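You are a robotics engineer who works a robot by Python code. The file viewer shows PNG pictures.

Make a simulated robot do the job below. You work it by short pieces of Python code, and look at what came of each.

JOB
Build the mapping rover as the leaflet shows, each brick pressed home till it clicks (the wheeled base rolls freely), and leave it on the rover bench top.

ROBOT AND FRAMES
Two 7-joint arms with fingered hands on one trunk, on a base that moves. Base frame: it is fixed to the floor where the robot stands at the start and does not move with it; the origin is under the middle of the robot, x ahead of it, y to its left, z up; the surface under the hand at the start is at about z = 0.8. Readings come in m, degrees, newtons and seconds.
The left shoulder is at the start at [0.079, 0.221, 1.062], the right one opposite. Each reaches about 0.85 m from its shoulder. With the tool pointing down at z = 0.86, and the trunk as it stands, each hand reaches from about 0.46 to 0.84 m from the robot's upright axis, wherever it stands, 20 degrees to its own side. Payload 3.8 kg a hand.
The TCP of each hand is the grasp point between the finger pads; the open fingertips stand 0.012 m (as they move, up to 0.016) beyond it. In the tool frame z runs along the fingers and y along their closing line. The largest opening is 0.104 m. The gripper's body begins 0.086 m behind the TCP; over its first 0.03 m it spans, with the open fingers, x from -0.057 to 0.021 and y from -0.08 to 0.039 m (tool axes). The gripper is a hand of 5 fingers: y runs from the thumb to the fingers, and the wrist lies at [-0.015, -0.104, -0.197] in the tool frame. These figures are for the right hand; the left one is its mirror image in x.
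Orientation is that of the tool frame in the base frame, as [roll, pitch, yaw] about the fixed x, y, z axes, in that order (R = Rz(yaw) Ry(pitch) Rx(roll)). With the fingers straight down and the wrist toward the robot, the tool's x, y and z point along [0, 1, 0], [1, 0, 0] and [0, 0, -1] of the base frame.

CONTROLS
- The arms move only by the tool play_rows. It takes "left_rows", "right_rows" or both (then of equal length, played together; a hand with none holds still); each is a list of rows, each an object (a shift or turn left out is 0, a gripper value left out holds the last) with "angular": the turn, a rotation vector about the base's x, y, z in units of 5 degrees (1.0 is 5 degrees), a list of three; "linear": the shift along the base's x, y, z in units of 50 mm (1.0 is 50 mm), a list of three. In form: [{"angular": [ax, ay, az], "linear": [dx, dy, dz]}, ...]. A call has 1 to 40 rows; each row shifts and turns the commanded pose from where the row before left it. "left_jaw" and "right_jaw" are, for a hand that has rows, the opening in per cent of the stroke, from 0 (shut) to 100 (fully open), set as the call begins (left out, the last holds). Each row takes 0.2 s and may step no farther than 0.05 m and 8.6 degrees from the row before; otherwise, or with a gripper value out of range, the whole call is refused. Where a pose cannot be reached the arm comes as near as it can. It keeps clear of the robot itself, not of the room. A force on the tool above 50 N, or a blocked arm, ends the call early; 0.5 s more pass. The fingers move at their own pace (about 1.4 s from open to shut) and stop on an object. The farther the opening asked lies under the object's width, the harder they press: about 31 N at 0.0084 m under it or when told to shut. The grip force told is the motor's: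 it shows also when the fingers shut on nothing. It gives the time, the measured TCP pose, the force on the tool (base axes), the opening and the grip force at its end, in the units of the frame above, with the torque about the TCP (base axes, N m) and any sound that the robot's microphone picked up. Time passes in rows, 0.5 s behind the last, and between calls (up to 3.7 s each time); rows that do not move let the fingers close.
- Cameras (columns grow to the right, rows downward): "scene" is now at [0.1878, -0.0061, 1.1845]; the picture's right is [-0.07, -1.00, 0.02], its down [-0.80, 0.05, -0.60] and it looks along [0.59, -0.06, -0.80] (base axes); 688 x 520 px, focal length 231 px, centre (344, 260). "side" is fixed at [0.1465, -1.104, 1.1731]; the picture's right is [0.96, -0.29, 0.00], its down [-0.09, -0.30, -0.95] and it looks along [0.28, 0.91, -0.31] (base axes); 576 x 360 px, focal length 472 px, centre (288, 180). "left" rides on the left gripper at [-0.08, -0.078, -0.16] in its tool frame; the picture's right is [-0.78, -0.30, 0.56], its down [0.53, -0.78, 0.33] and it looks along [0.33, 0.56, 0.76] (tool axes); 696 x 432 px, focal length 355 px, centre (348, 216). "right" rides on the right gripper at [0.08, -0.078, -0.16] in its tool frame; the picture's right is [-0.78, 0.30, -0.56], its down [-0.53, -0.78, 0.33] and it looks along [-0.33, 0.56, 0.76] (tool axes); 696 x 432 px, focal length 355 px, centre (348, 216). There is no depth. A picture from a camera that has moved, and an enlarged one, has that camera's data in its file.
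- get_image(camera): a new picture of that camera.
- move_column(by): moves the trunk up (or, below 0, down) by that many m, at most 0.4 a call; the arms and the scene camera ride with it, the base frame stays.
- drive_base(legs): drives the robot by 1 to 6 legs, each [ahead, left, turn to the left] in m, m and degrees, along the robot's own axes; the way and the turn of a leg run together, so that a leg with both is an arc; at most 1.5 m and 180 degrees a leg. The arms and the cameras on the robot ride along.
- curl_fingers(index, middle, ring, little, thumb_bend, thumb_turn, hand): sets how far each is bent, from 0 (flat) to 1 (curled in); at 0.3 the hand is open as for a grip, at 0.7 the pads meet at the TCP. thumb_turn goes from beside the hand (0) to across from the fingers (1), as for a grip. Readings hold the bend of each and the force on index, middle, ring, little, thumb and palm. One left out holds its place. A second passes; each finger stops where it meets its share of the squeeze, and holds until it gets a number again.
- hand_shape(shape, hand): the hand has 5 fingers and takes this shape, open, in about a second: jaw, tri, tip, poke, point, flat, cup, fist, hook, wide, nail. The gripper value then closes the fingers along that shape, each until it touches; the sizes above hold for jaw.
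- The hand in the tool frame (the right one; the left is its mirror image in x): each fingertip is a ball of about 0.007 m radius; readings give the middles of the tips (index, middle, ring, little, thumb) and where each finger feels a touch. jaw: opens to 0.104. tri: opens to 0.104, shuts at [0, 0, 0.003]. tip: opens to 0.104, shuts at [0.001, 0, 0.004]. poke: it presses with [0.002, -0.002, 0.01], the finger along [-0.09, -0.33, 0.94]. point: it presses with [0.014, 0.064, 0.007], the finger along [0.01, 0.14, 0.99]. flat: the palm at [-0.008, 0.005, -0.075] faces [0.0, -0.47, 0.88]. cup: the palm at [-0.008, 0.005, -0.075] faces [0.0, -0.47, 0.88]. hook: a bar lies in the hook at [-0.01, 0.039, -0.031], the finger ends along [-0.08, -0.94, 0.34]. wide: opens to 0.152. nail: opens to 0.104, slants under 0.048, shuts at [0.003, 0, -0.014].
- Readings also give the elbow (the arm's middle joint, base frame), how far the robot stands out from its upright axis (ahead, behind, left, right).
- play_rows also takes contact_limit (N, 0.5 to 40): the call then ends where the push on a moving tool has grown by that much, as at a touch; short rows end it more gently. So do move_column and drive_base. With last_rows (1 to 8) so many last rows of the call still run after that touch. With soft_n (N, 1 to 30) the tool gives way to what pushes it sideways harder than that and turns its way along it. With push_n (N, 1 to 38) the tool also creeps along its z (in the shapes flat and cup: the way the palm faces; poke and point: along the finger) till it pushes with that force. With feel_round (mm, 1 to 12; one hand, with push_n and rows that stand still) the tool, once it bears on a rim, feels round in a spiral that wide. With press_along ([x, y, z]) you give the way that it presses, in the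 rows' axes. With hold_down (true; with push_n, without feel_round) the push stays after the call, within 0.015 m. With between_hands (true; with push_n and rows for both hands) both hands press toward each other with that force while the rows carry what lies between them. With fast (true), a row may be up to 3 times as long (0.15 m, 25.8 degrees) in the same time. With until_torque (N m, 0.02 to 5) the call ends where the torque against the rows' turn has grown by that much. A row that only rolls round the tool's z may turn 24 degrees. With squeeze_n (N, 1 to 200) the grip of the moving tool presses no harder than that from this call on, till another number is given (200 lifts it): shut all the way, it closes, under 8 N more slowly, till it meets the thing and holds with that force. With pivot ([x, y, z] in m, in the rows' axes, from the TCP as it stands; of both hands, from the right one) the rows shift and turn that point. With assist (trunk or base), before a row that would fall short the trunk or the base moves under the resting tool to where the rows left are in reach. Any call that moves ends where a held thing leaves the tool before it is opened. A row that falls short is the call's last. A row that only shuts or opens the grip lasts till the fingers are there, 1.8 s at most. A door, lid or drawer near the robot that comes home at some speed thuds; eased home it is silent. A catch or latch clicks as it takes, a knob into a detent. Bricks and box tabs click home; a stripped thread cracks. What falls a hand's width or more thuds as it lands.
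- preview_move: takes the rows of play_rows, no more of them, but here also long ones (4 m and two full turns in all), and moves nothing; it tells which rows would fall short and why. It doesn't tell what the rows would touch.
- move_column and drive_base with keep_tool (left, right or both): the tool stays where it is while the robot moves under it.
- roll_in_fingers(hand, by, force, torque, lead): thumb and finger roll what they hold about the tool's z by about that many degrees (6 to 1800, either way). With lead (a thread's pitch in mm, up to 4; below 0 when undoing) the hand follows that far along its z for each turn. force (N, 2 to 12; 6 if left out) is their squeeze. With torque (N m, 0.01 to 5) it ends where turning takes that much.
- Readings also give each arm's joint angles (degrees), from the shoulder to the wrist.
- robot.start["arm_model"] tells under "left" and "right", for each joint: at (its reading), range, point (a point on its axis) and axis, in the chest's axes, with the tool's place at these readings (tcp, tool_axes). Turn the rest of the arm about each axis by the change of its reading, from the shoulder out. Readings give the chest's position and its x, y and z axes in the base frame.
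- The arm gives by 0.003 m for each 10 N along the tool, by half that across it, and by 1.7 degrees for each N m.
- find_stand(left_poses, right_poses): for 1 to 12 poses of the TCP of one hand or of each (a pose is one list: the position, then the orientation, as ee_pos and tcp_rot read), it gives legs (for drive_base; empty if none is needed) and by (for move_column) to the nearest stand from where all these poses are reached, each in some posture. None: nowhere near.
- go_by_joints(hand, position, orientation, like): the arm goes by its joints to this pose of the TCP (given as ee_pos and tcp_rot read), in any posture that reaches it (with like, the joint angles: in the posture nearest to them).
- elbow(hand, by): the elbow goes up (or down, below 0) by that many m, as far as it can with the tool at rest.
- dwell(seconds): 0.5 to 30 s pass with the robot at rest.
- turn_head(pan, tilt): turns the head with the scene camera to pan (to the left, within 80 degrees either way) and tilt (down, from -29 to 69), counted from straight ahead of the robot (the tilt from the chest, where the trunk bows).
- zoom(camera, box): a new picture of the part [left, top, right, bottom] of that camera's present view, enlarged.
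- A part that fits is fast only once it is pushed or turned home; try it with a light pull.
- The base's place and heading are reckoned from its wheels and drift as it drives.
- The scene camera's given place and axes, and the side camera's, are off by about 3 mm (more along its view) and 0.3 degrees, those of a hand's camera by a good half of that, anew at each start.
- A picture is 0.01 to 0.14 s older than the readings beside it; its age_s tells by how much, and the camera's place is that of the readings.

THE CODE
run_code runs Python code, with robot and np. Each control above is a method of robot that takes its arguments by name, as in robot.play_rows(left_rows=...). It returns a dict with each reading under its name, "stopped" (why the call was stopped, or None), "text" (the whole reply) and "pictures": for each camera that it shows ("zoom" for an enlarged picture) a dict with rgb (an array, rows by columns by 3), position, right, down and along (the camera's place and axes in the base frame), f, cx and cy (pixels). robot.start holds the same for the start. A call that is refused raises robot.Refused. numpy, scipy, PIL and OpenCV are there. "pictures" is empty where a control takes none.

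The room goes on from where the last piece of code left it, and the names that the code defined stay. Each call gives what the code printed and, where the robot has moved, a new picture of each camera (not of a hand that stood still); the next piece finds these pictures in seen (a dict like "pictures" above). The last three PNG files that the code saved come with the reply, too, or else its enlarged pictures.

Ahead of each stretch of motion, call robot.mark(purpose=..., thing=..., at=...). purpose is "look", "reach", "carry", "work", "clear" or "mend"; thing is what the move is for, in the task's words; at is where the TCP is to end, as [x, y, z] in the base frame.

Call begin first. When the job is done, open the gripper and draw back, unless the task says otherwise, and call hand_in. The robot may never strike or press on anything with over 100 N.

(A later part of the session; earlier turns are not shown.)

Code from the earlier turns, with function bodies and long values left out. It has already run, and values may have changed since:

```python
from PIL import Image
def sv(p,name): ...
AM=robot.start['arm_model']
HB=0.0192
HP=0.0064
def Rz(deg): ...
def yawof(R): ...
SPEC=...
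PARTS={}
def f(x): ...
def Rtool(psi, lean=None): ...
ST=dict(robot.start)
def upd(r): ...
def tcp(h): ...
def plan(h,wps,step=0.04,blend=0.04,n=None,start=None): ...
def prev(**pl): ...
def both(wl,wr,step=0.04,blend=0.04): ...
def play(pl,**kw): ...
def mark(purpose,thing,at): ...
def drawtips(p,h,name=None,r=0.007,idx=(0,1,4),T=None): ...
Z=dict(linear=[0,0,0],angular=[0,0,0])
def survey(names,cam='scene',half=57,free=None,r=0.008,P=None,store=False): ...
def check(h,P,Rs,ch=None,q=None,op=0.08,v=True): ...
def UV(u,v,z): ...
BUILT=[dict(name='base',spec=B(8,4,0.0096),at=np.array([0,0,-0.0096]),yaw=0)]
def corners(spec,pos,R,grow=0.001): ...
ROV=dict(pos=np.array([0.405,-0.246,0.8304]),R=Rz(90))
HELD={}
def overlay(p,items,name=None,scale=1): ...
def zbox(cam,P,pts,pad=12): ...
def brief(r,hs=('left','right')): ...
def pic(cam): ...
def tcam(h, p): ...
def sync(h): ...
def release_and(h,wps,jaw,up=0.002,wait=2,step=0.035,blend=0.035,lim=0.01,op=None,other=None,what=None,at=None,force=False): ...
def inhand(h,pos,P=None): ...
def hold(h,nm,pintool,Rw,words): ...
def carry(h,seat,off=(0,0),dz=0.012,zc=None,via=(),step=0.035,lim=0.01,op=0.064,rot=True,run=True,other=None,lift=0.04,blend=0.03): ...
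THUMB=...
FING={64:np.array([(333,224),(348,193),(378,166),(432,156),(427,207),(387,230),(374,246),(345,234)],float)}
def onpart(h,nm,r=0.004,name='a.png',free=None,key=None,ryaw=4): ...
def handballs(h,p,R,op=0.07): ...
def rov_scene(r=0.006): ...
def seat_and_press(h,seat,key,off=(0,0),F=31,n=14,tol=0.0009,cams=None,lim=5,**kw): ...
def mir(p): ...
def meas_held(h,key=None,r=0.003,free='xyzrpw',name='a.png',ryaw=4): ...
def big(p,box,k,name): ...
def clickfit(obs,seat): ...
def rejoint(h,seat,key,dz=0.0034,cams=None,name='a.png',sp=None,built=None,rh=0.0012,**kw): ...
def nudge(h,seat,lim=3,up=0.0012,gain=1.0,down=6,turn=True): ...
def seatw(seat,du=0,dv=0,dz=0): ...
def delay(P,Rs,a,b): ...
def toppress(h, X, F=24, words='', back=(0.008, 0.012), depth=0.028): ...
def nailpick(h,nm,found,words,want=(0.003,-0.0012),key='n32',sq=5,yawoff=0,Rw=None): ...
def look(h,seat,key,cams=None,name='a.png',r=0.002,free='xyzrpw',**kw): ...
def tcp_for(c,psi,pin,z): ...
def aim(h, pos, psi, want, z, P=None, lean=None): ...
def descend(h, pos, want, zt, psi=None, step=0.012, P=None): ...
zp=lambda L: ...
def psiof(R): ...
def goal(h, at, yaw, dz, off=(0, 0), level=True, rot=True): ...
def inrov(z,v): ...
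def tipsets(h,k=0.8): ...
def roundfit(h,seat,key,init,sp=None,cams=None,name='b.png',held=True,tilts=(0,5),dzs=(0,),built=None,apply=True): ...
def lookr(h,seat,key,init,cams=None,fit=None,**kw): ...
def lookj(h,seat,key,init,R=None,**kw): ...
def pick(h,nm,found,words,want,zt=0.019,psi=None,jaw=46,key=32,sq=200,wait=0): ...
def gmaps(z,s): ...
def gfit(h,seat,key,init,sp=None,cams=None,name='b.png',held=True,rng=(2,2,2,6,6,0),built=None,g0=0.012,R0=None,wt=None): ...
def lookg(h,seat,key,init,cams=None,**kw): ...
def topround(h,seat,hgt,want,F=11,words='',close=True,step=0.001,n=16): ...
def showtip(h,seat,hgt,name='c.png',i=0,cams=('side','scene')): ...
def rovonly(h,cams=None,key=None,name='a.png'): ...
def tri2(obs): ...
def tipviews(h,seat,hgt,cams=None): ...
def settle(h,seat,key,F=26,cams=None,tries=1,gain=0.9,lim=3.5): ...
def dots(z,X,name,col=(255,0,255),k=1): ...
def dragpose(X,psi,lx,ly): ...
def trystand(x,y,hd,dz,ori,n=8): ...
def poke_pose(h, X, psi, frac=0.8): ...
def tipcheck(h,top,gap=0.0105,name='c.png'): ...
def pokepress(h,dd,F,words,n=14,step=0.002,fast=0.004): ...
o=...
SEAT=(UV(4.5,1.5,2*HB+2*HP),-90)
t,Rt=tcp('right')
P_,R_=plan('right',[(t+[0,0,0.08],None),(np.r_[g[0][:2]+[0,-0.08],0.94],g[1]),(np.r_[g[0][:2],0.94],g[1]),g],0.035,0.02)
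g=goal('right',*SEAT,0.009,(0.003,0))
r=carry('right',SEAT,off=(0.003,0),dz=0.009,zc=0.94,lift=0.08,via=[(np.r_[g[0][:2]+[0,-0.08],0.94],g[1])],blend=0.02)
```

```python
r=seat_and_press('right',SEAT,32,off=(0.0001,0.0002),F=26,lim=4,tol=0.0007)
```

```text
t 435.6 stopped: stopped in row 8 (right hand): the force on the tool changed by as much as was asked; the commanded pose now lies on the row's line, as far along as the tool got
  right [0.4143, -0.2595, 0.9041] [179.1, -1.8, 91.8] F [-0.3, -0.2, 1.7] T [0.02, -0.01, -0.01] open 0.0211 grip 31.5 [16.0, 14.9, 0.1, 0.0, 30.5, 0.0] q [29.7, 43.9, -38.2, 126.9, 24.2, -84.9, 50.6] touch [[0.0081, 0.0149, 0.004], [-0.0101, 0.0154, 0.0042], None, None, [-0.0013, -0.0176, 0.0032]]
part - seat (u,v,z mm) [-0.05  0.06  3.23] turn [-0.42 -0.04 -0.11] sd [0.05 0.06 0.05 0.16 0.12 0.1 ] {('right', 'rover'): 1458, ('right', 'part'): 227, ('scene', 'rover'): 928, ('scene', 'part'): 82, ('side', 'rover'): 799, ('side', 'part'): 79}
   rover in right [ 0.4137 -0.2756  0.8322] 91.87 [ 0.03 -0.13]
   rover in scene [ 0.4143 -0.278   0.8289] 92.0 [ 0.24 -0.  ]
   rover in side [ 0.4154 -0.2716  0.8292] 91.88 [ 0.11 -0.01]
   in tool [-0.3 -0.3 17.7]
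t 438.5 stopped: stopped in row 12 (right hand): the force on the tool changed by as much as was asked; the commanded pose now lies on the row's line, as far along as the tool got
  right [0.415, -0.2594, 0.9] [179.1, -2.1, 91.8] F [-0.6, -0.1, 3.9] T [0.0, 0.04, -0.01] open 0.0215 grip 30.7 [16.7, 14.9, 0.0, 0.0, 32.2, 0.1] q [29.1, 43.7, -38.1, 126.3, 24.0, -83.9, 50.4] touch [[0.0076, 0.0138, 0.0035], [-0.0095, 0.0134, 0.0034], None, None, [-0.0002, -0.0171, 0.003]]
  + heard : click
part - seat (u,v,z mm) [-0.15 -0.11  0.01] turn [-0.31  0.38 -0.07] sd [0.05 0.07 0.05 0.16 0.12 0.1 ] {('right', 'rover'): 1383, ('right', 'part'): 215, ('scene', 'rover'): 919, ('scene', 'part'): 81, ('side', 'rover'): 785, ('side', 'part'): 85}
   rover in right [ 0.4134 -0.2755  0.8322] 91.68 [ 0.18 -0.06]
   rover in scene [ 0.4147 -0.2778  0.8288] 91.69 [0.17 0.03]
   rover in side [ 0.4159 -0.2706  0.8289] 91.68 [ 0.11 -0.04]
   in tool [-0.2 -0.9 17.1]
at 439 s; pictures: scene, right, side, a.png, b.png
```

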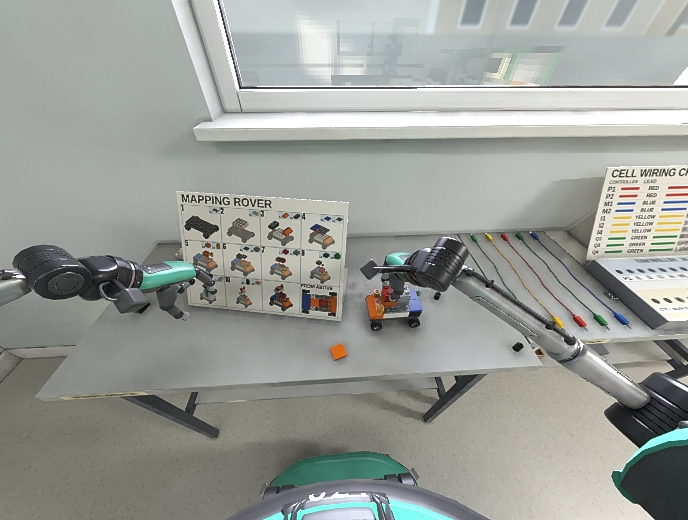

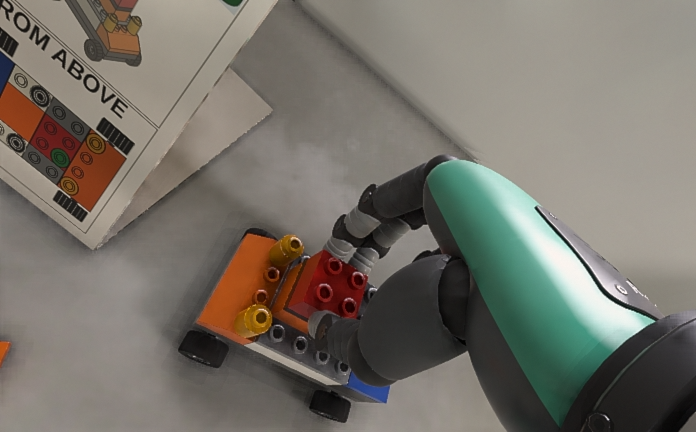

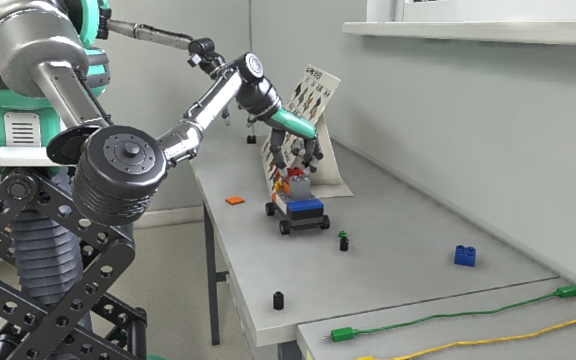

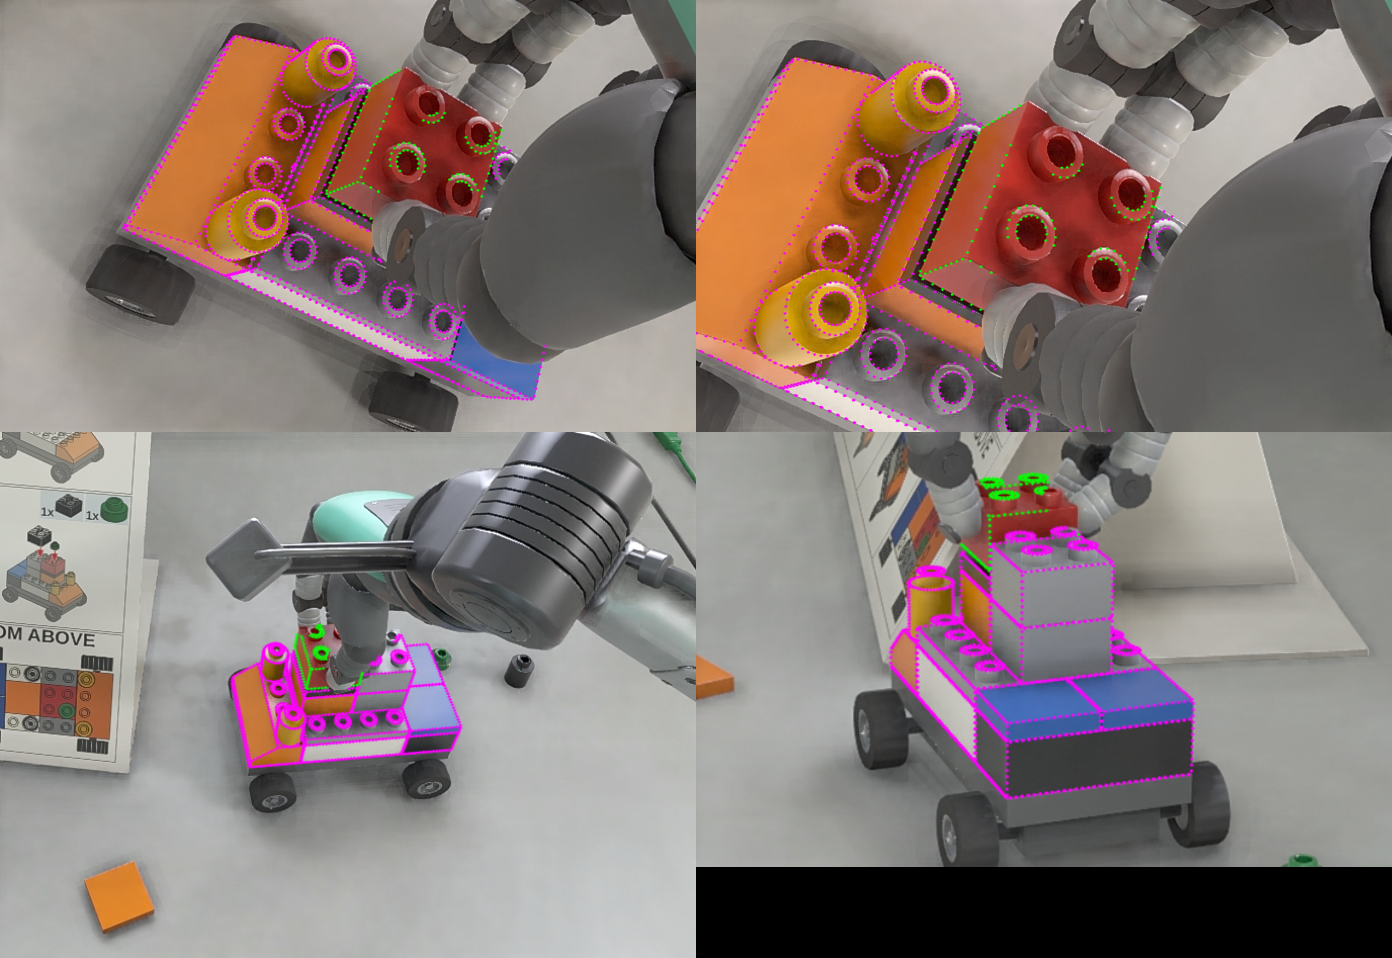

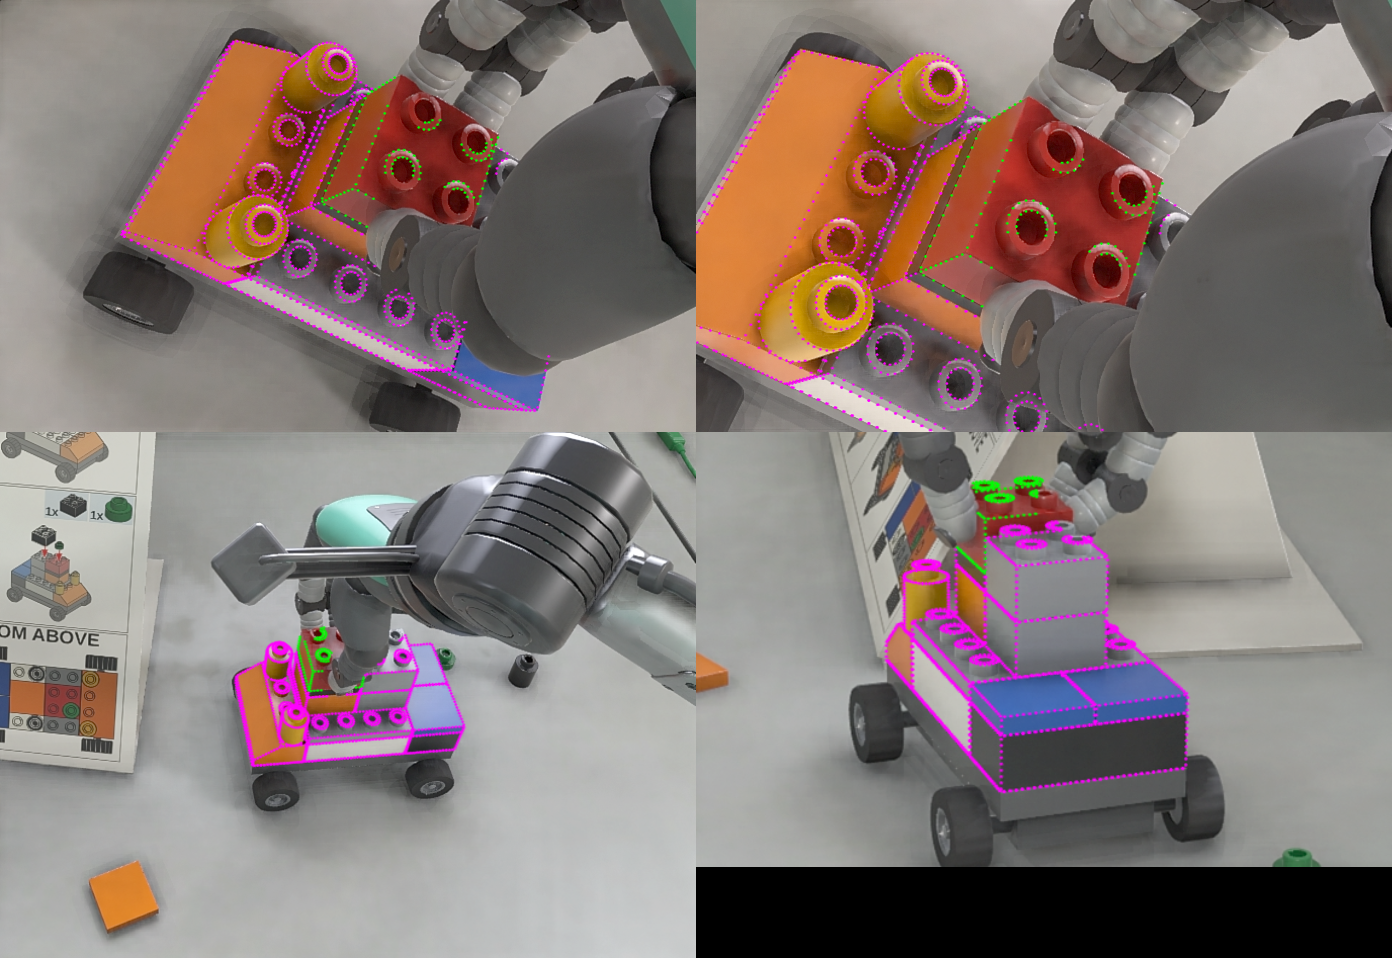

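```python
BUILT.append(dict(name='red',spec=SPEC['b22'],at=SEAT[0].copy(),yaw=0))
print([j['range'] for j in robot.start['arm_model']['right']['joints']] if 'joints' in robot.start['arm_model']['right'] else robot.start['arm_model']['right'].keys())
print(THUMB.keys())
GS=(UV(5,1,3*HB+2*HP),0);X=seatw(GS);print(X)
for psi in(-43,-33,-20,90,110,126,132,137):
    PL={'right':plan('right',[(X+[0,0,0.03],Rtool(psi)),(X,Rtool(psi))],0.035)}
    print(psi,end=' ');check('right',*PL['right'],op=0.03);prev(**PL)
```

```text
dict_keys(['at', 'range', 'point', 'axis', 'slides', 'tcp', 'tool_axes'])
dict_keys([64, 32, 'n32', 'rR', 'rL'])
[ 0.4207 -0.2513  0.9014]
-43 right rows 11 leaf (0.083, 5, 0) wall (0.287, 5) sill 0.252 ikerr 0.0002 q [  59.   36.  -69.  114.   27. -112.  104.]
['every row is in reach']
-33 right rows 9 leaf (0.083, 5, 0) wall (0.285, 5) sill 0.26 ikerr 0.0002 q [  36.   27.  -45.  118.    5. -111.   75.]
['every row is in reach']
-20 right rows 6 leaf (0.083, 5, 0) wall (0.284, 5) sill 0.261 ikerr 0.0 q [  34.   32.  -44.  121.   10. -102.   67.]
['every row is in reach']
90 right rows 19 leaf (0.057, 6, 19) wall (0.269, 13) sill 0.203 ikerr 0.0002 q [ 46.  43. -41.  97.  87. -80. -53.]
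['every row is in reach']
110 right rows 23 leaf (0.056, 7, 23) wall (0.235, 13) sill 0.169 ikerr 0.0002 q [ 52.  37. -45.  88.  92. -92. -72.]
['every row is in reach']
126 right rows 27 leaf (0.053, 7, 26) wall (0.211, 13) sill 0.145 ikerr 0.0002 q [  57.   33.  -48.   81.   93. -101.  -86.]
['every row is in reach']
132 right rows 28 leaf (0.052, 7, 28) wall (0.204, 13) sill 0.138 ikerr 0.0002 q [  58.   31.  -49.   78.   93. -104.  -91.]
['every row is in reach']
137 right rows 29 leaf (0.053, 7, 29) wall (0.198, 13) sill 0.132 ikerr 0.0002 q [  60.   30.  -51.   76.   93. -106.  -96.]
['every row is in reach']
at 439 s; pictures: scene, side
```

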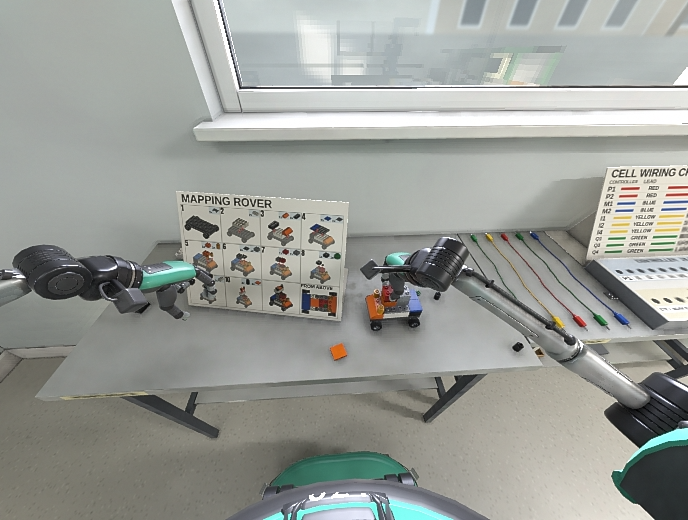

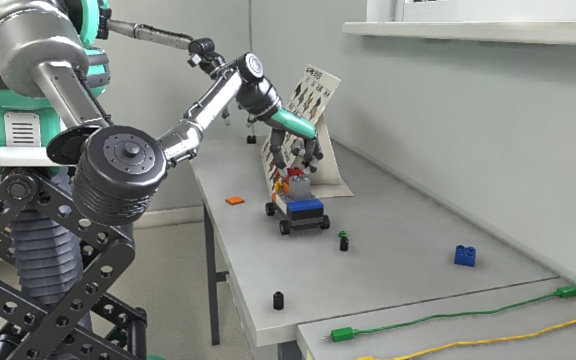

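```python
print(AM['right']['range'])
o_=survey(['green','blackr1','blackr2'],cam='side',half=30) if 0 else None
P=pic('side');z=zbox('side',P,corners(SPEC['rp'],PARTS['green']['pos'],np.eye(3)),10);sv(z,'a.png')
print(THUMB['n32'],FING['n32'],THUMB['rR'],FING['rR'])
```

```text
[[-66.0, 170.0], [-23.0, 147.0], [-147.0, 147.0], [2.0, 144.0], [-164.0, 164.0], [-115.0, 115.0], [-172.0, 172.0]]
[[446. 253.]
 [470. 300.]
 [466. 360.]
 [434. 388.]
 [396. 405.]
 [361. 394.]
 [308. 378.]
 [307. 345.]
 [319. 338.]
 [322. 308.]
 [336. 298.]
 [353. 303.]
 [358. 320.]
 [356. 341.]
 [368. 340.]
 [378. 300.]
 [406. 262.]] [[430. 158.]
 [396. 168.]
 [378. 195.]
 [363. 215.]
 [348. 240.]
 [353. 256.]
 [370. 260.]
 [380. 247.]
 [371. 275.]
 [374. 292.]
 [396. 282.]
 [428. 250.]
 [434. 210.]] [[364.1667 305.5   ]
 [347.5    302.6667]
 [340.8333 297.6667]
 [332.     293.    ]
 [323.     292.6667]
 [315.8333 296.3333]
 [311.3333 303.    ]
 [310.3333 320.    ]
 [316.     335.    ]
 [346.     352.    ]
 [363.     366.    ]
 [391.     377.    ]
 [434.     362.    ]
 [466.     345.    ]
 [470.     300.    ]
 [446.     253.    ]
 [406.     258.    ]
 [374.     282.    ]] [[322.5    248.    ]
 [313.     264.6667]
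 [313.8333 276.    ]
 [323.3333 281.8333]
 [332.5    278.    ]
 [340.     274.1667]
 [347.5    276.3333]
 [352.     291.6667]
 [360.8333 290.    ]
 [369.6667 277.1667]
 [374.6667 269.6667]
 [386.3333 258.8333]
 [391.6667 248.    ]
 [440.     225.    ]
 [440.     150.    ]
 [350.     195.    ]]
at 439 s; pictures: a.png
```

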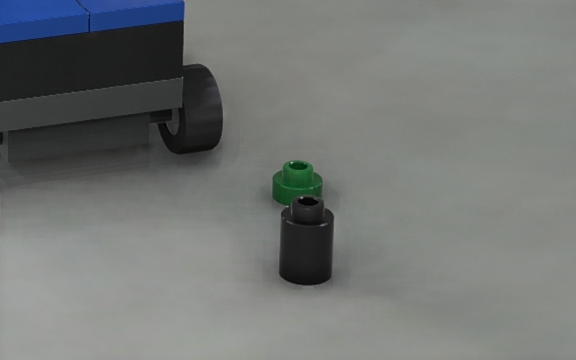

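```python
t,Rt=tcp('right');g=tcp_for(PARTS['green']['pos']+[0.001,-0.001,0],18,(0.002,0),0.848)
gl=tcp_for(PARTS['black22']['pos'],-15,(0.0022,-0.001),0.853)
r=release_and('right',[(t+[0,0,0.036],None),(np.r_[g[0][:2]+[-0.004,-0.004],0.925],Rtool(18)),g],44,up=0.0012,wait=2,blend=0.03,step=0.03,
   other=('left',[(np.array([0.42,0.33,0.90]),Rtool(-20)),gl],46),what=('reach','green round plate and black 2x2 brick'))
if r:
    r=upd(robot.hand_shape(shape='nail',hand='right'));brief(r,['right']);print(r['right_fingertips'])
    o=onpart('right','green');ol=onpart('left','black22',name='b.png',r=0.006)
```

```text
right rows 11 leaf (0.082, 5, 0) wall (0.226, 6) sill 0.221 ikerr 0.0002 q [ 26.  53. -31. 106.  46. -59.  15.]
left rows 11 leaf (0.069, 1, 5) wall (0.23, 6) sill 0.276 ikerr 0.0002 q [ 68.  78. -82.  73. 111. -37. -34.]
hand gap 0.281
['every row is in reach']
SAFE
t 442.0 stopped: None
  right [0.471, -0.3687, 0.8491] [-179.3, 0.1, 107.9] F [-0.2, -0.1, 0.4] T [-0.02, -0.01, 0.02] open 0.0465 grip 0.1 [0.1, 0.1, 0.0, 0.1, 0.0, 0.0] q [25.6, 52.5, -29.4, 106.7, 46.3, -60.8, 15.4] touch None
  left [0.4705, 0.3979, 0.8533] [-179.9, 0.1, 75.2] F [-0.8, 0.2, 0.5] T [-0.01, 0.0, -0.02] open 0.0478 grip 0.1 [0.0, 0.1, 0.0, 0.0, 0.0, 0.0] q [64.6, 78.3, -78.1, 73.5, 109.7, -37.5, -33.0] touch None
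t 442.9 stopped: None
  right [0.4709, -0.3691, 0.849] [-179.3, 0.1, 107.9] F [-0.3, -0.3, 0.0] T [0.01, 0.02, 0.03] open 0.1016 grip 0.1 [0.0, 0.0, 0.1, 0.1, 0.1, 0.0] q [25.6, 52.6, -29.4, 106.7, 46.3, -60.8, 15.4] touch None
[[-0.0008, 0.0571, 0.0029], [-0.0082, -0.003, -0.044], [-0.0249, -0.0071, -0.0561], [-0.0361, -0.0083, -0.0621], [0.0002, -0.0589, 0.0027]]
right green [ 0.4734 -0.3656  0.8   ] yaw 0.0 in tool [ 1.9  4.5 48.3] inl 0.66
left black22 [0.4736 0.4027 0.8007] yaw -15.0 in tool [ 4.8  1.4 53. ] inl 0.78
at 443 s; pictures: scene, right, left, side, a.png, b.png
```

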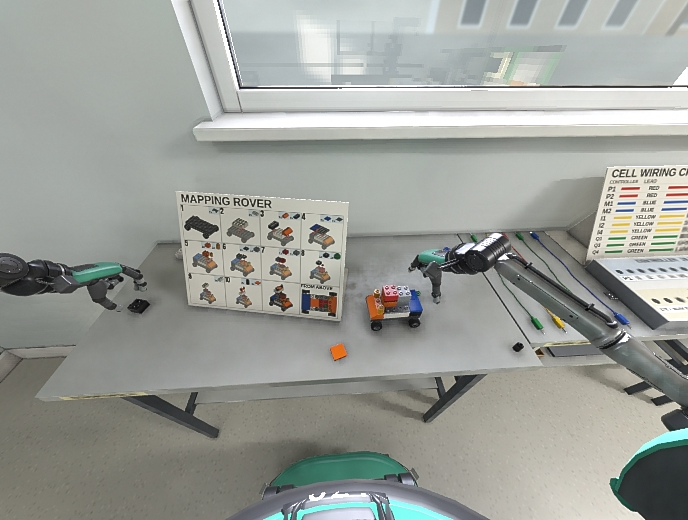

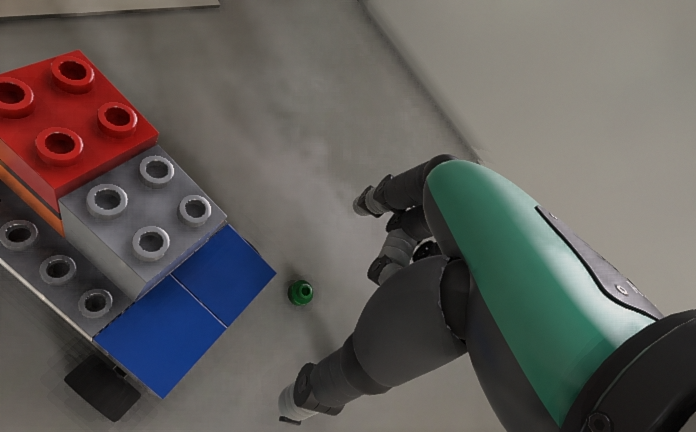

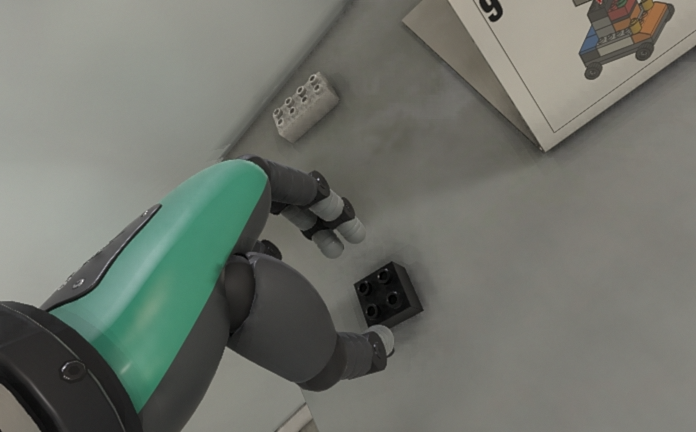

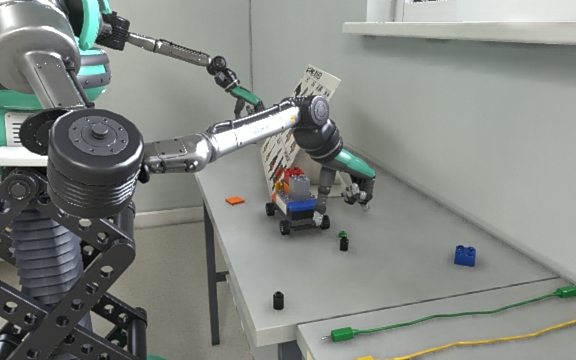

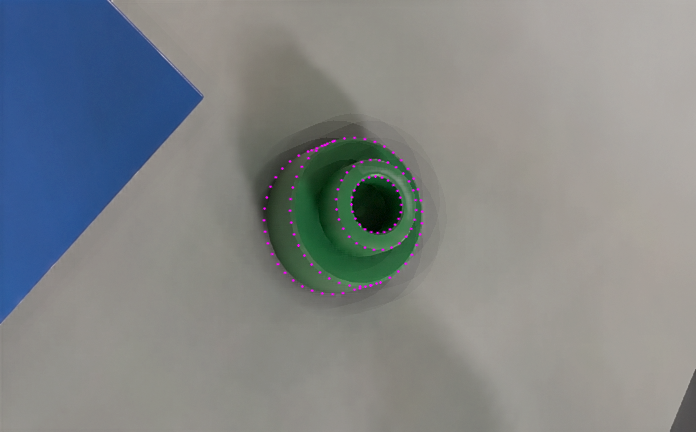

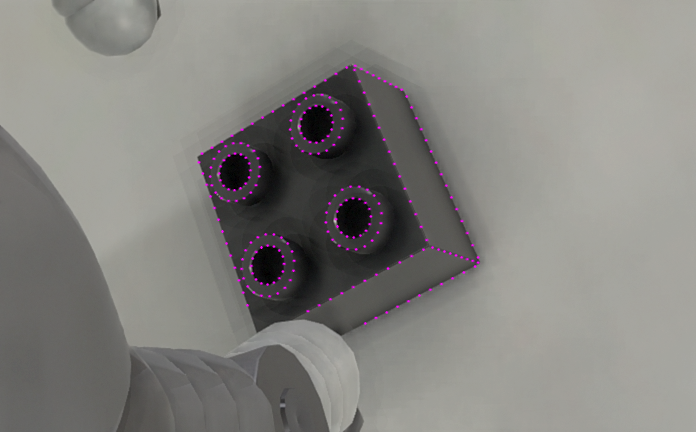

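```python
wr=descend('right',o[0],(0.002,0.0),0.010,18);wl=descend('left',ol[0],(0.0022,-0.001),0.019,yawof(ol[1]))
PL=both(wl,wr,0.008,0.004);PL['right']=delay(*PL['right'],1,0);PL['left']=delay(*PL['left'],0,1)
mark('reach','green round plate and black 2x2 brick',wr[-1][0])
r=play(PL,right_jaw=25,left_jaw=46);brief(r);print(r['right_fingertips'])
r=upd(robot.play_rows(left_rows=[Z]*2,left_jaw=0,squeeze_n=200));brief(r,['left']);print(r['left_fingertips'])
hold('left','black22',[0.0022,-0.001,0.019],ol[1],'black 2x2 brick');meas_held('left',32,name='b.png')
PARTS['green']['pos']=o[0].copy()
P=pic('right');z=zbox('right',P,corners(SPEC['rp'],o[0],np.eye(3)),30);overlay(z,[(SPEC['rp'],o[0],np.eye(3))],'a.png');print(inhand('right',o[0],P))
P=pic('side');z=zbox('side',P,corners(SPEC['rp'],PARTS['green']['pos'],np.eye(3)),10);sv(z,'c.png')
```

```text
t 444.9 stopped: None
  left [0.4744, 0.4026, 0.819] [-179.9, 0.0, 74.7] F [-0.1, -0.3, 0.3] T [0.0, 0.0, 0.0] open 0.0478 grip 0.0 [0.0, 0.1, 0.1, 0.0, 0.0, 0.1] q [63.8, 74.4, -81.7, 67.8, 115.5, -34.4, -39.5] touch None
  right [0.4754, -0.366, 0.8079] [179.9, 0.2, 108.0] F [0.0, -0.2, -0.3] T [-0.01, 0.02, -0.01] open 0.0257 grip 0.0 [0.1, 0.0, 0.1, 0.1, 0.1, 0.0] q [23.8, 49.7, -31.3, 101.9, 43.1, -55.2, 14.0] touch None
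[[0.0009, 0.0192, -0.0142], [-0.0083, -0.0031, -0.0473], [-0.0249, -0.0071, -0.0561], [-0.0361, -0.0083, -0.0621], [0.0021, -0.0214, -0.0159]]
t 446.4 stopped: None
  left [0.4745, 0.4025, 0.8188] [-179.9, 0.0, 74.7] F [-0.2, 0.6, 0.7] T [0.03, -0.02, -0.02] open 0.0249 grip 31.2 [15.7, 13.4, 0.1, 0.0, 29.1, 0.0] q [63.8, 74.4, -81.7, 67.8, 115.5, -34.4, -39.5] touch [[-0.0087, 0.0144, 0.0039], [0.0084, 0.0141, 0.003], None, None, [0.0005, -0.0171, 0.0015]]
  + left_mean force : [0.09, -0.16, -0.01]
[[-0.0089, 0.0181, 0.0044], [0.0094, 0.0177, 0.0031], [0.0254, -0.0075, -0.0591], [0.0364, -0.0082, -0.0654], [0.0002, -0.0221, 0.0021]]
held [0.4733 0.403  0.8006] yaw -14.81 tilt [ 0.12 -1.06] in tool [ 1.3 -1.7 18. ] inl 0.43 sd [0.16 0.1  0.26 0.17 0.22 0.17]
[ 0.0031 -0.0016  0.0086]
at 446 s; pictures: scene, right, left, side, b.png, a.png, c.png
```

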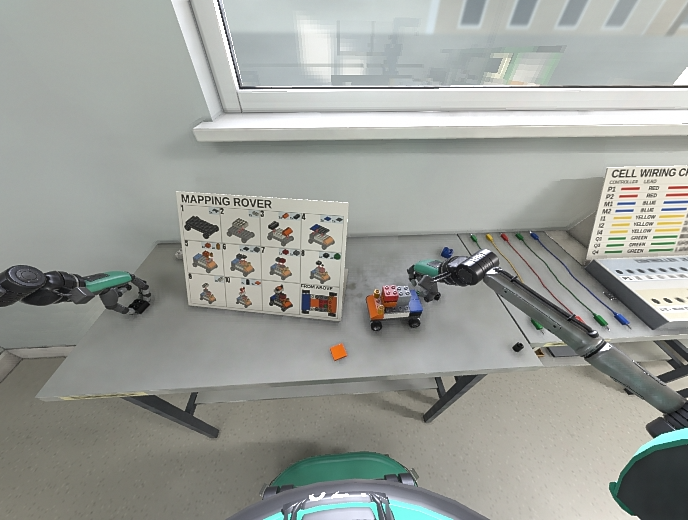

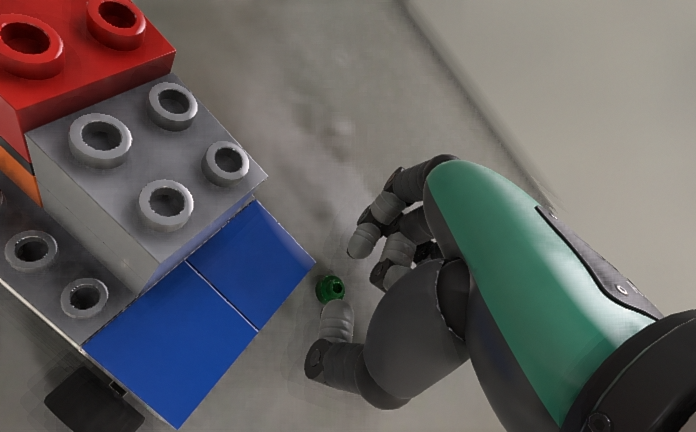

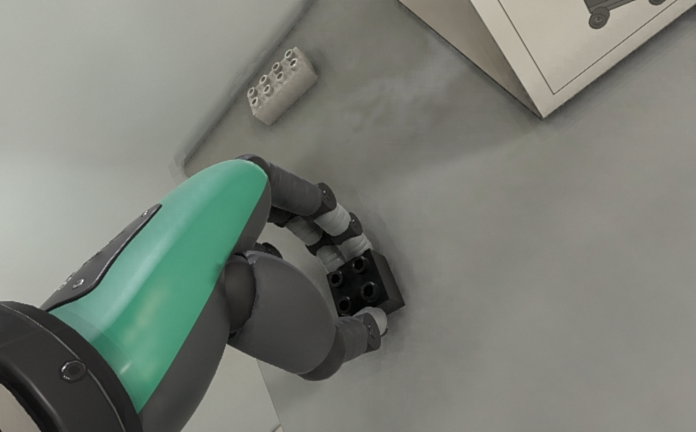

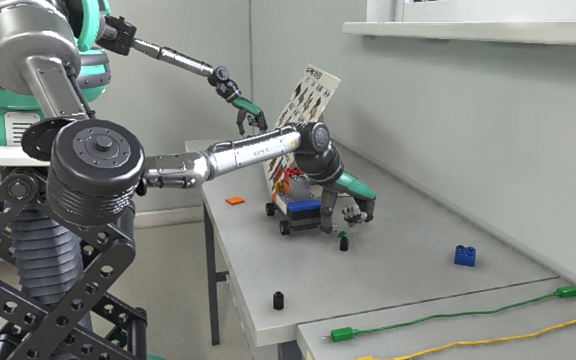

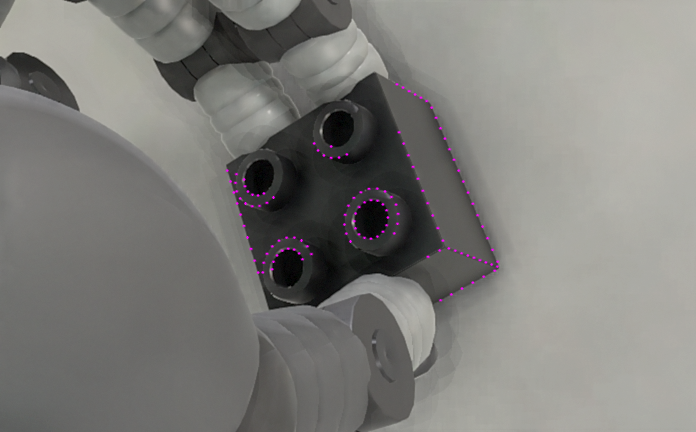

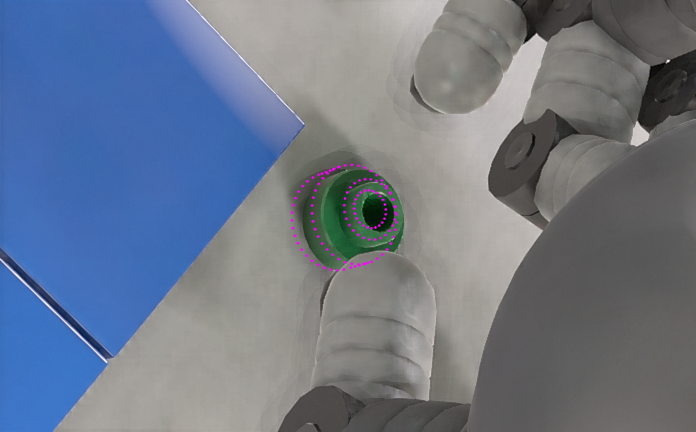

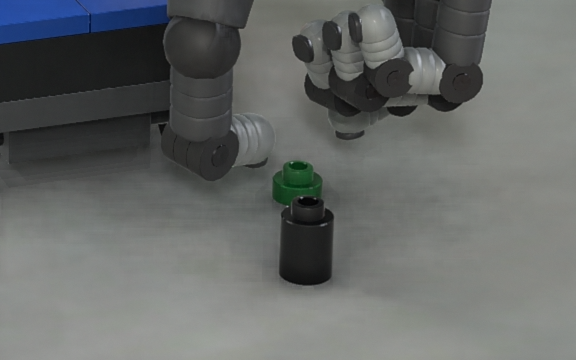

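```python
o=onpart('right','green',key='n32',name='b.png') if 0 else None
THUMB['g26']=np.array([[322,302],[330,298],[345,298],[354,305],[356,338],[368,340],[378,300],[406,262],[446,253],[470,300],[466,360],[434,400],[396,412],[308,380],[304,350],[318,338]],float)
FING['g26']=np.array([[430,158],[396,166],[378,192],[358,210],[346,245],[348,258],[366,262],[370,285],[396,292],[428,250],[434,210]],float)
o=onpart('right','green',key='g26',name='b.png')
P=pic('right');z=zbox('right',P,corners(SPEC['rp'],o[0],np.eye(3)),30);t,Rt=tcam('right',P);T=np.array(ST['right_fingertips'])
im=drawtips(z,'right',T=[t+Rt@T[0],t+Rt@T[4]],idx=(0,1),r=0.007);Image.fromarray(im).save('a.png')
```

```text
right green [ 0.4741 -0.3669  0.8   ] yaw 0.0 in tool [ 1.5 -1.3  8.6] inl 0.54
at 446 s; pictures: b.png, a.png
```

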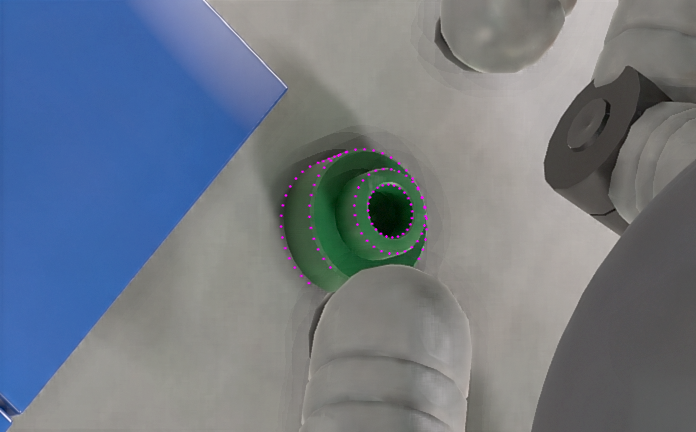

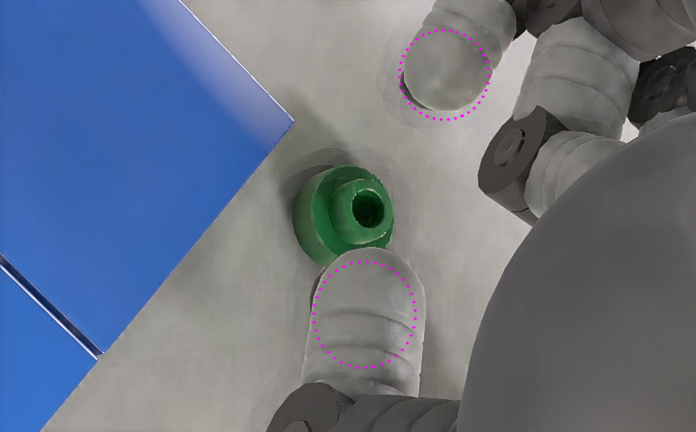

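```python
PARTS['green']['pos']=o[0].copy()
try: nailpick('right','green',o,'green round plate',want=(0.0018,0.0002),key='g26',Rw=Rtool(18))
except Exception as e: print('err',repr(e))
print(ST['right_fingertips'])
t,Rt=tcp('right');X=t+Rt@np.array([0.002,0,-0.01])
for c,n,pad in(('right','b.png',40),('side','c.png',14)):
    P=pic(c);z=zbox(c,P,corners(SPEC['rp'],X,np.eye(3)),pad);sv(z,n)
```

```text
t 447.4 stopped: None
  right [0.4739, -0.3683, 0.7964] [179.9, -0.4, 108.0] F [0.3, 0.1, 0.0] T [0.03, 0.02, 0.0] open 0.0257 grip 0.0 [0.0, 0.0, 0.0, 0.1, 0.1, 0.0] q [22.8, 49.5, -31.5, 100.6, 43.3, -53.3, 13.2] touch None
t 450.6 stopped: None
  right [0.475, -0.3682, 0.794] [179.7, -0.4, 108.0] F [-0.7, -0.7, 3.4] T [-0.03, -0.05, 0.01] open 0.012 grip 4.9 [6.0, 0.0, 0.1, 0.0, 5.2, 0.0] q [22.7, 49.1, -31.7, 99.9, 43.1, -52.7, 12.9] touch [[0.0043, 0.0091, -0.0112], None, None, None, [0.0032, -0.0078, -0.0127]]
  + right_mean force : [-0.18, -0.35, 3.4]
t 451.6 stopped: None
  right [0.4753, -0.368, 0.814] [179.9, -0.3, 108.0] F [0.2, 0.4, -0.3] T [0.02, -0.02, 0.01] open 0.0115 grip 5.2 [3.6, 0.0, 0.2, 0.1, 3.9, 0.0] q [23.6, 50.5, -30.6, 102.6, 44.3, -55.6, 13.9] touch [[0.0014, 0.0071, -0.009], None, None, None, [0.0022, -0.0092, -0.0091]]
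held [ 0.4752 -0.3664  0.8175] yaw 0.98 tilt [-7.46 -1.77] in tool [ 1.4  1.8 -3. ] inl 0.46 sd [ 0.56  0.24  0.77  1.65  0.72 11.27]
[[0.0026, 0.0125, -0.0142], [-0.0092, -0.0032, -0.0565], [-0.0257, -0.0053, -0.0634], [-0.037, -0.0061, -0.07], [0.0028, -0.0144, -0.015]]
at 452 s; pictures: scene, right, left, side, a.png, b.png, c.png
```

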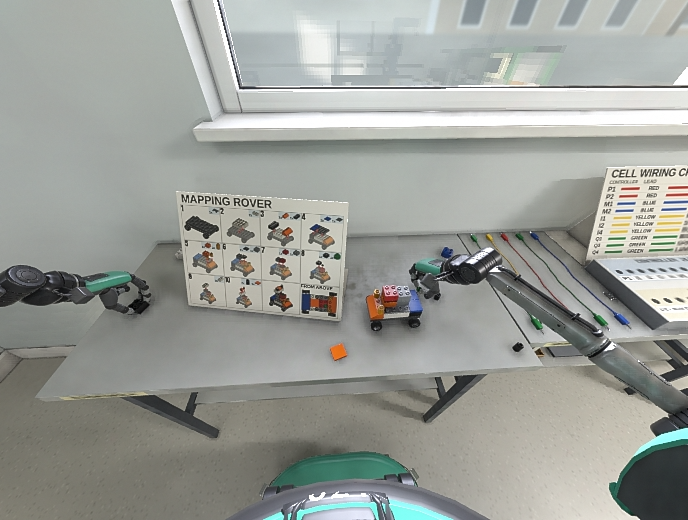

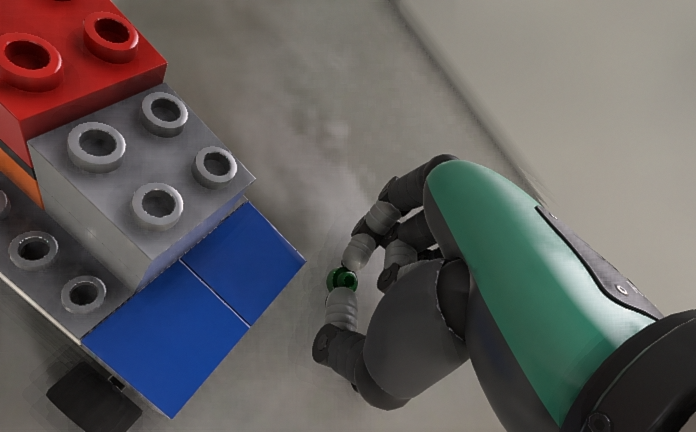

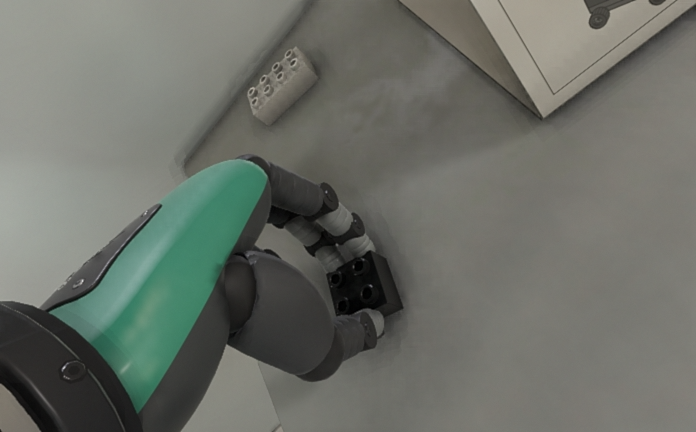

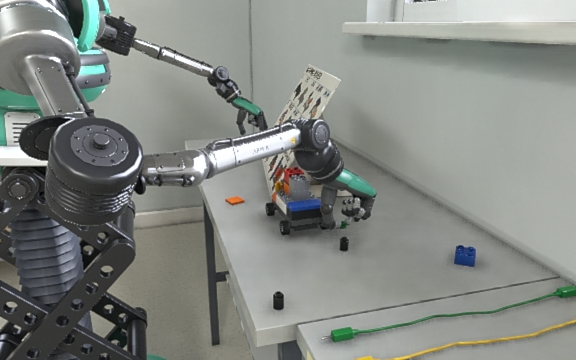

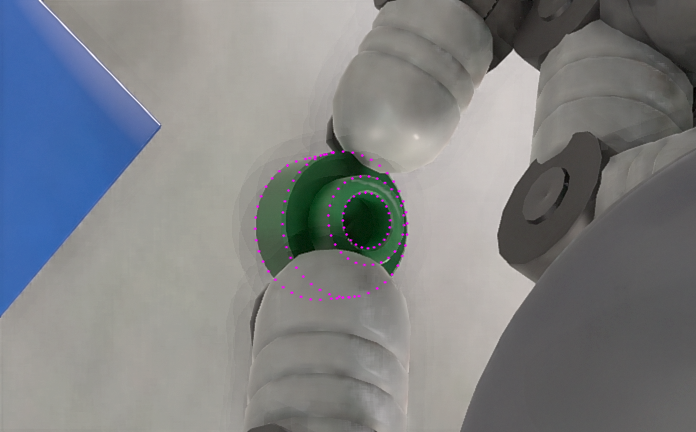

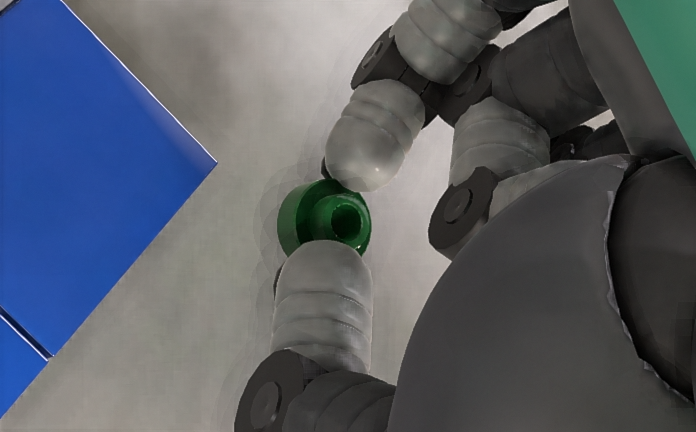

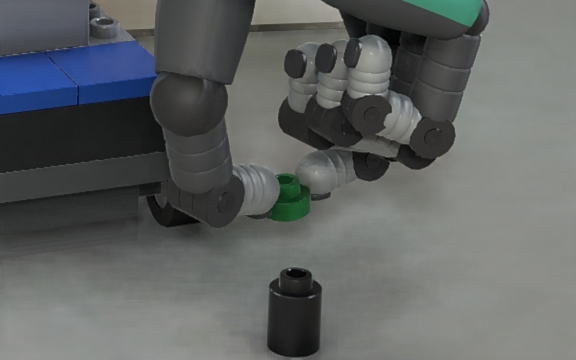

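```python
print(ST['left_finger_force'],ST['right_finger_force'])
t,Rt=tcp('right');X=t+Rt@np.array([0.002,0,-0.01]);P=pic('right');z=zbox('right',P,corners(SPEC['rp'],X,np.eye(3)),40)
un=lambda q:(np.array(q,float)-[z['cx'],z['cy']])*355.2/z['f']+[348,216]
THUMB['g16']=un([(270,300),(276,266),(289,247),(309,236),(336,235),(360,245),(374,266),(378,300),(378,375),(395,385),(410,310),(440,260),(470,230),(520,190),(600,158),(696,150),(696,520),(232,520),(236,385),(270,350)])
FING['g16']=un([(318,160),(325,135),(343,100),(348,70),(383,25),(405,0),(696,0),(696,160),(500,210),(450,267),(425,245),(428,200),(448,170),(453,127),(427,127),(417,152),(400,182),(379,196),(354,195),(336,184),(322,180)])
HELD['right'].update(p=np.array([0.0022,0.0,-0.0034]),R=Rt.T@np.eye(3));meas_held('right','g16',r=0.001,free='xyzrp')
meas_held('right','g16',r=0.001,free='xyzrp')
```

```text
30.5 5.2
held [ 0.4751 -0.3664  0.8176] yaw -0.08 tilt [-7.2  -1.87] in tool [ 1.5  1.7 -3.1] inl 0.39 sd [0.56 0.24 0.76 0.41 0.67]
held [ 0.4754 -0.3665  0.8173] yaw -0.07 tilt [-7.43 -1.81] in tool [ 1.3  1.9 -2.8] inl 0.36 sd [0.35 0.16 0.53 0.35 0.48]
at 452 s; pictures: a.png
```

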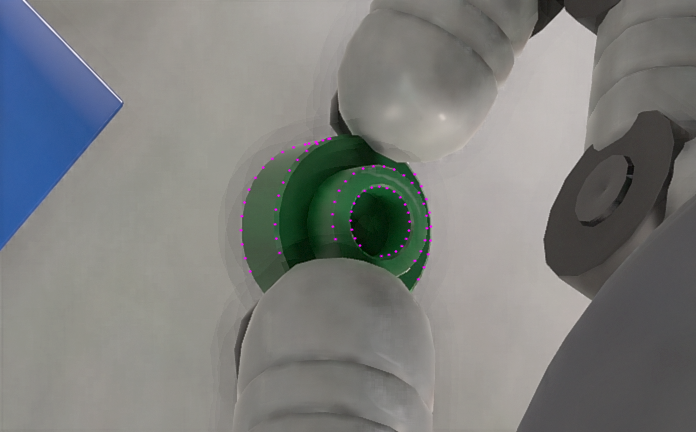

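```python
SEAT=(UV(5,1,3*HB+2*HP),0);HELD['right'].update(psi=10,level=True)
tl,Rl=tcp('left')
r=carry('right',SEAT,dz=0.010,zc=0.928,lift=0.10,step=0.03,blend=0.03,op=0.03,other=('left',[(tl+[0,0,0.05],None),(np.array([0.41,0.32,0.91]),Rtool(-18)),(np.array([0.385,0.12,0.935]),Rtool(-18))]))
if r:
    print(r['right_fingertips'])
    sync('right');Hd=HELD['right'];rR=Rz(yawof(ROV['R']));init=rR.T@(Hd['pos']-np.r_[ROV['pos'][:2],0.8318])-SEAT[0];print(init)
    lookg('right',SEAT,'g16',init,rng=(3,3,3,8,8,0))
```

```text
right rows 15 leaf (0.069, 5, 14) wall (0.229, 6) sill 0.223 ikerr 0.0002 q [ 37.  41. -39. 120.  36. -89.  39.]
left rows 15 leaf (0.082, 5, 5) wall (0.23, 6) sill 0.277 ikerr 0.0002 q [ 72.  83. -79. 131.  58. -52.  39.]
hand gap 0.211
['every row is in reach']
SAFE
t 455.1 stopped: None
  right [0.4187, -0.2537, 0.911] [-172.1, -1.0, 100.2] F [0.1, -0.4, 0.6] T [0.0, -0.01, -0.02] open 0.0114 grip 5.1 [3.4, 0.1, 0.0, 0.0, 3.7, 0.0] q [36.8, 40.3, -38.2, 119.5, 36.5, -89.5, 38.9] touch [[0.0023, 0.0066, -0.0093], None, None, None, [0.0017, -0.0091, -0.009]]
  left [0.3843, 0.119, 0.9351] [180.0, -0.2, 72.0] F [0.3, 0.7, -0.4] T [0.01, 0.04, 0.01] open 0.0221 grip 30.5 [16.8, 13.9, 0.0, 0.0, 30.6, 0.0] q [66.9, 82.8, -73.5, 131.2, 57.3, -52.7, 38.8] touch [[-0.0054, 0.0146, 0.0047], [0.0104, 0.0147, 0.0025], None, None, [0.0006, -0.0187, 0.0028]]
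[[0.0026, 0.0125, -0.0142], [-0.0092, -0.0032, -0.0565], [-0.0257, -0.0053, -0.0634], [-0.037, -0.0061, -0.07], [0.0028, -0.0144, -0.015]]
[-0.0007 -0.      0.0113]
part - seat (u,v,z mm) [ 0.94  2.33 13.77] turn [ 0.28 -0.92] sd [0.07 0.08 0.07 0.48 0.35 0.1 ] {('right', 'rover'): 1427, ('right', 'part'): 104, ('scene', 'rover'): 1098, ('scene', 'part'): 16, ('side', 'rover'): 898, ('side', 'part'): 33}
   rover in right [ 0.415  -0.2753  0.832 ] 91.69 [0.09 0.06]
   rover in scene [ 0.4147 -0.2784  0.829 ] 91.75 [ 0.08 -0.04]
   rover in side [ 0.4161 -0.2709  0.8288] 91.68 [ 0.04 -0.05]
   in tool [ 2.5 -0.  -6.2]
score 134.5 u,v,z [ 0.89  2.03 13.6 ] lean u,v, turn [ 0.1  0.1 -0. ]
score 134.5 u,v,z [ 0.88  2.01 13.6 ] lean u,v, turn [0.1 0.3 0. ]
score 134.5 u,v,z [ 0.89  2.03 13.59] lean u,v, turn [0.  0.2 0. ]
{'right': (77, 0.83), 'scene': (30, 0.91), 'side': (122, 0.74)}
at 455 s; pictures: scene, right, left, side, a.png, b.png
```

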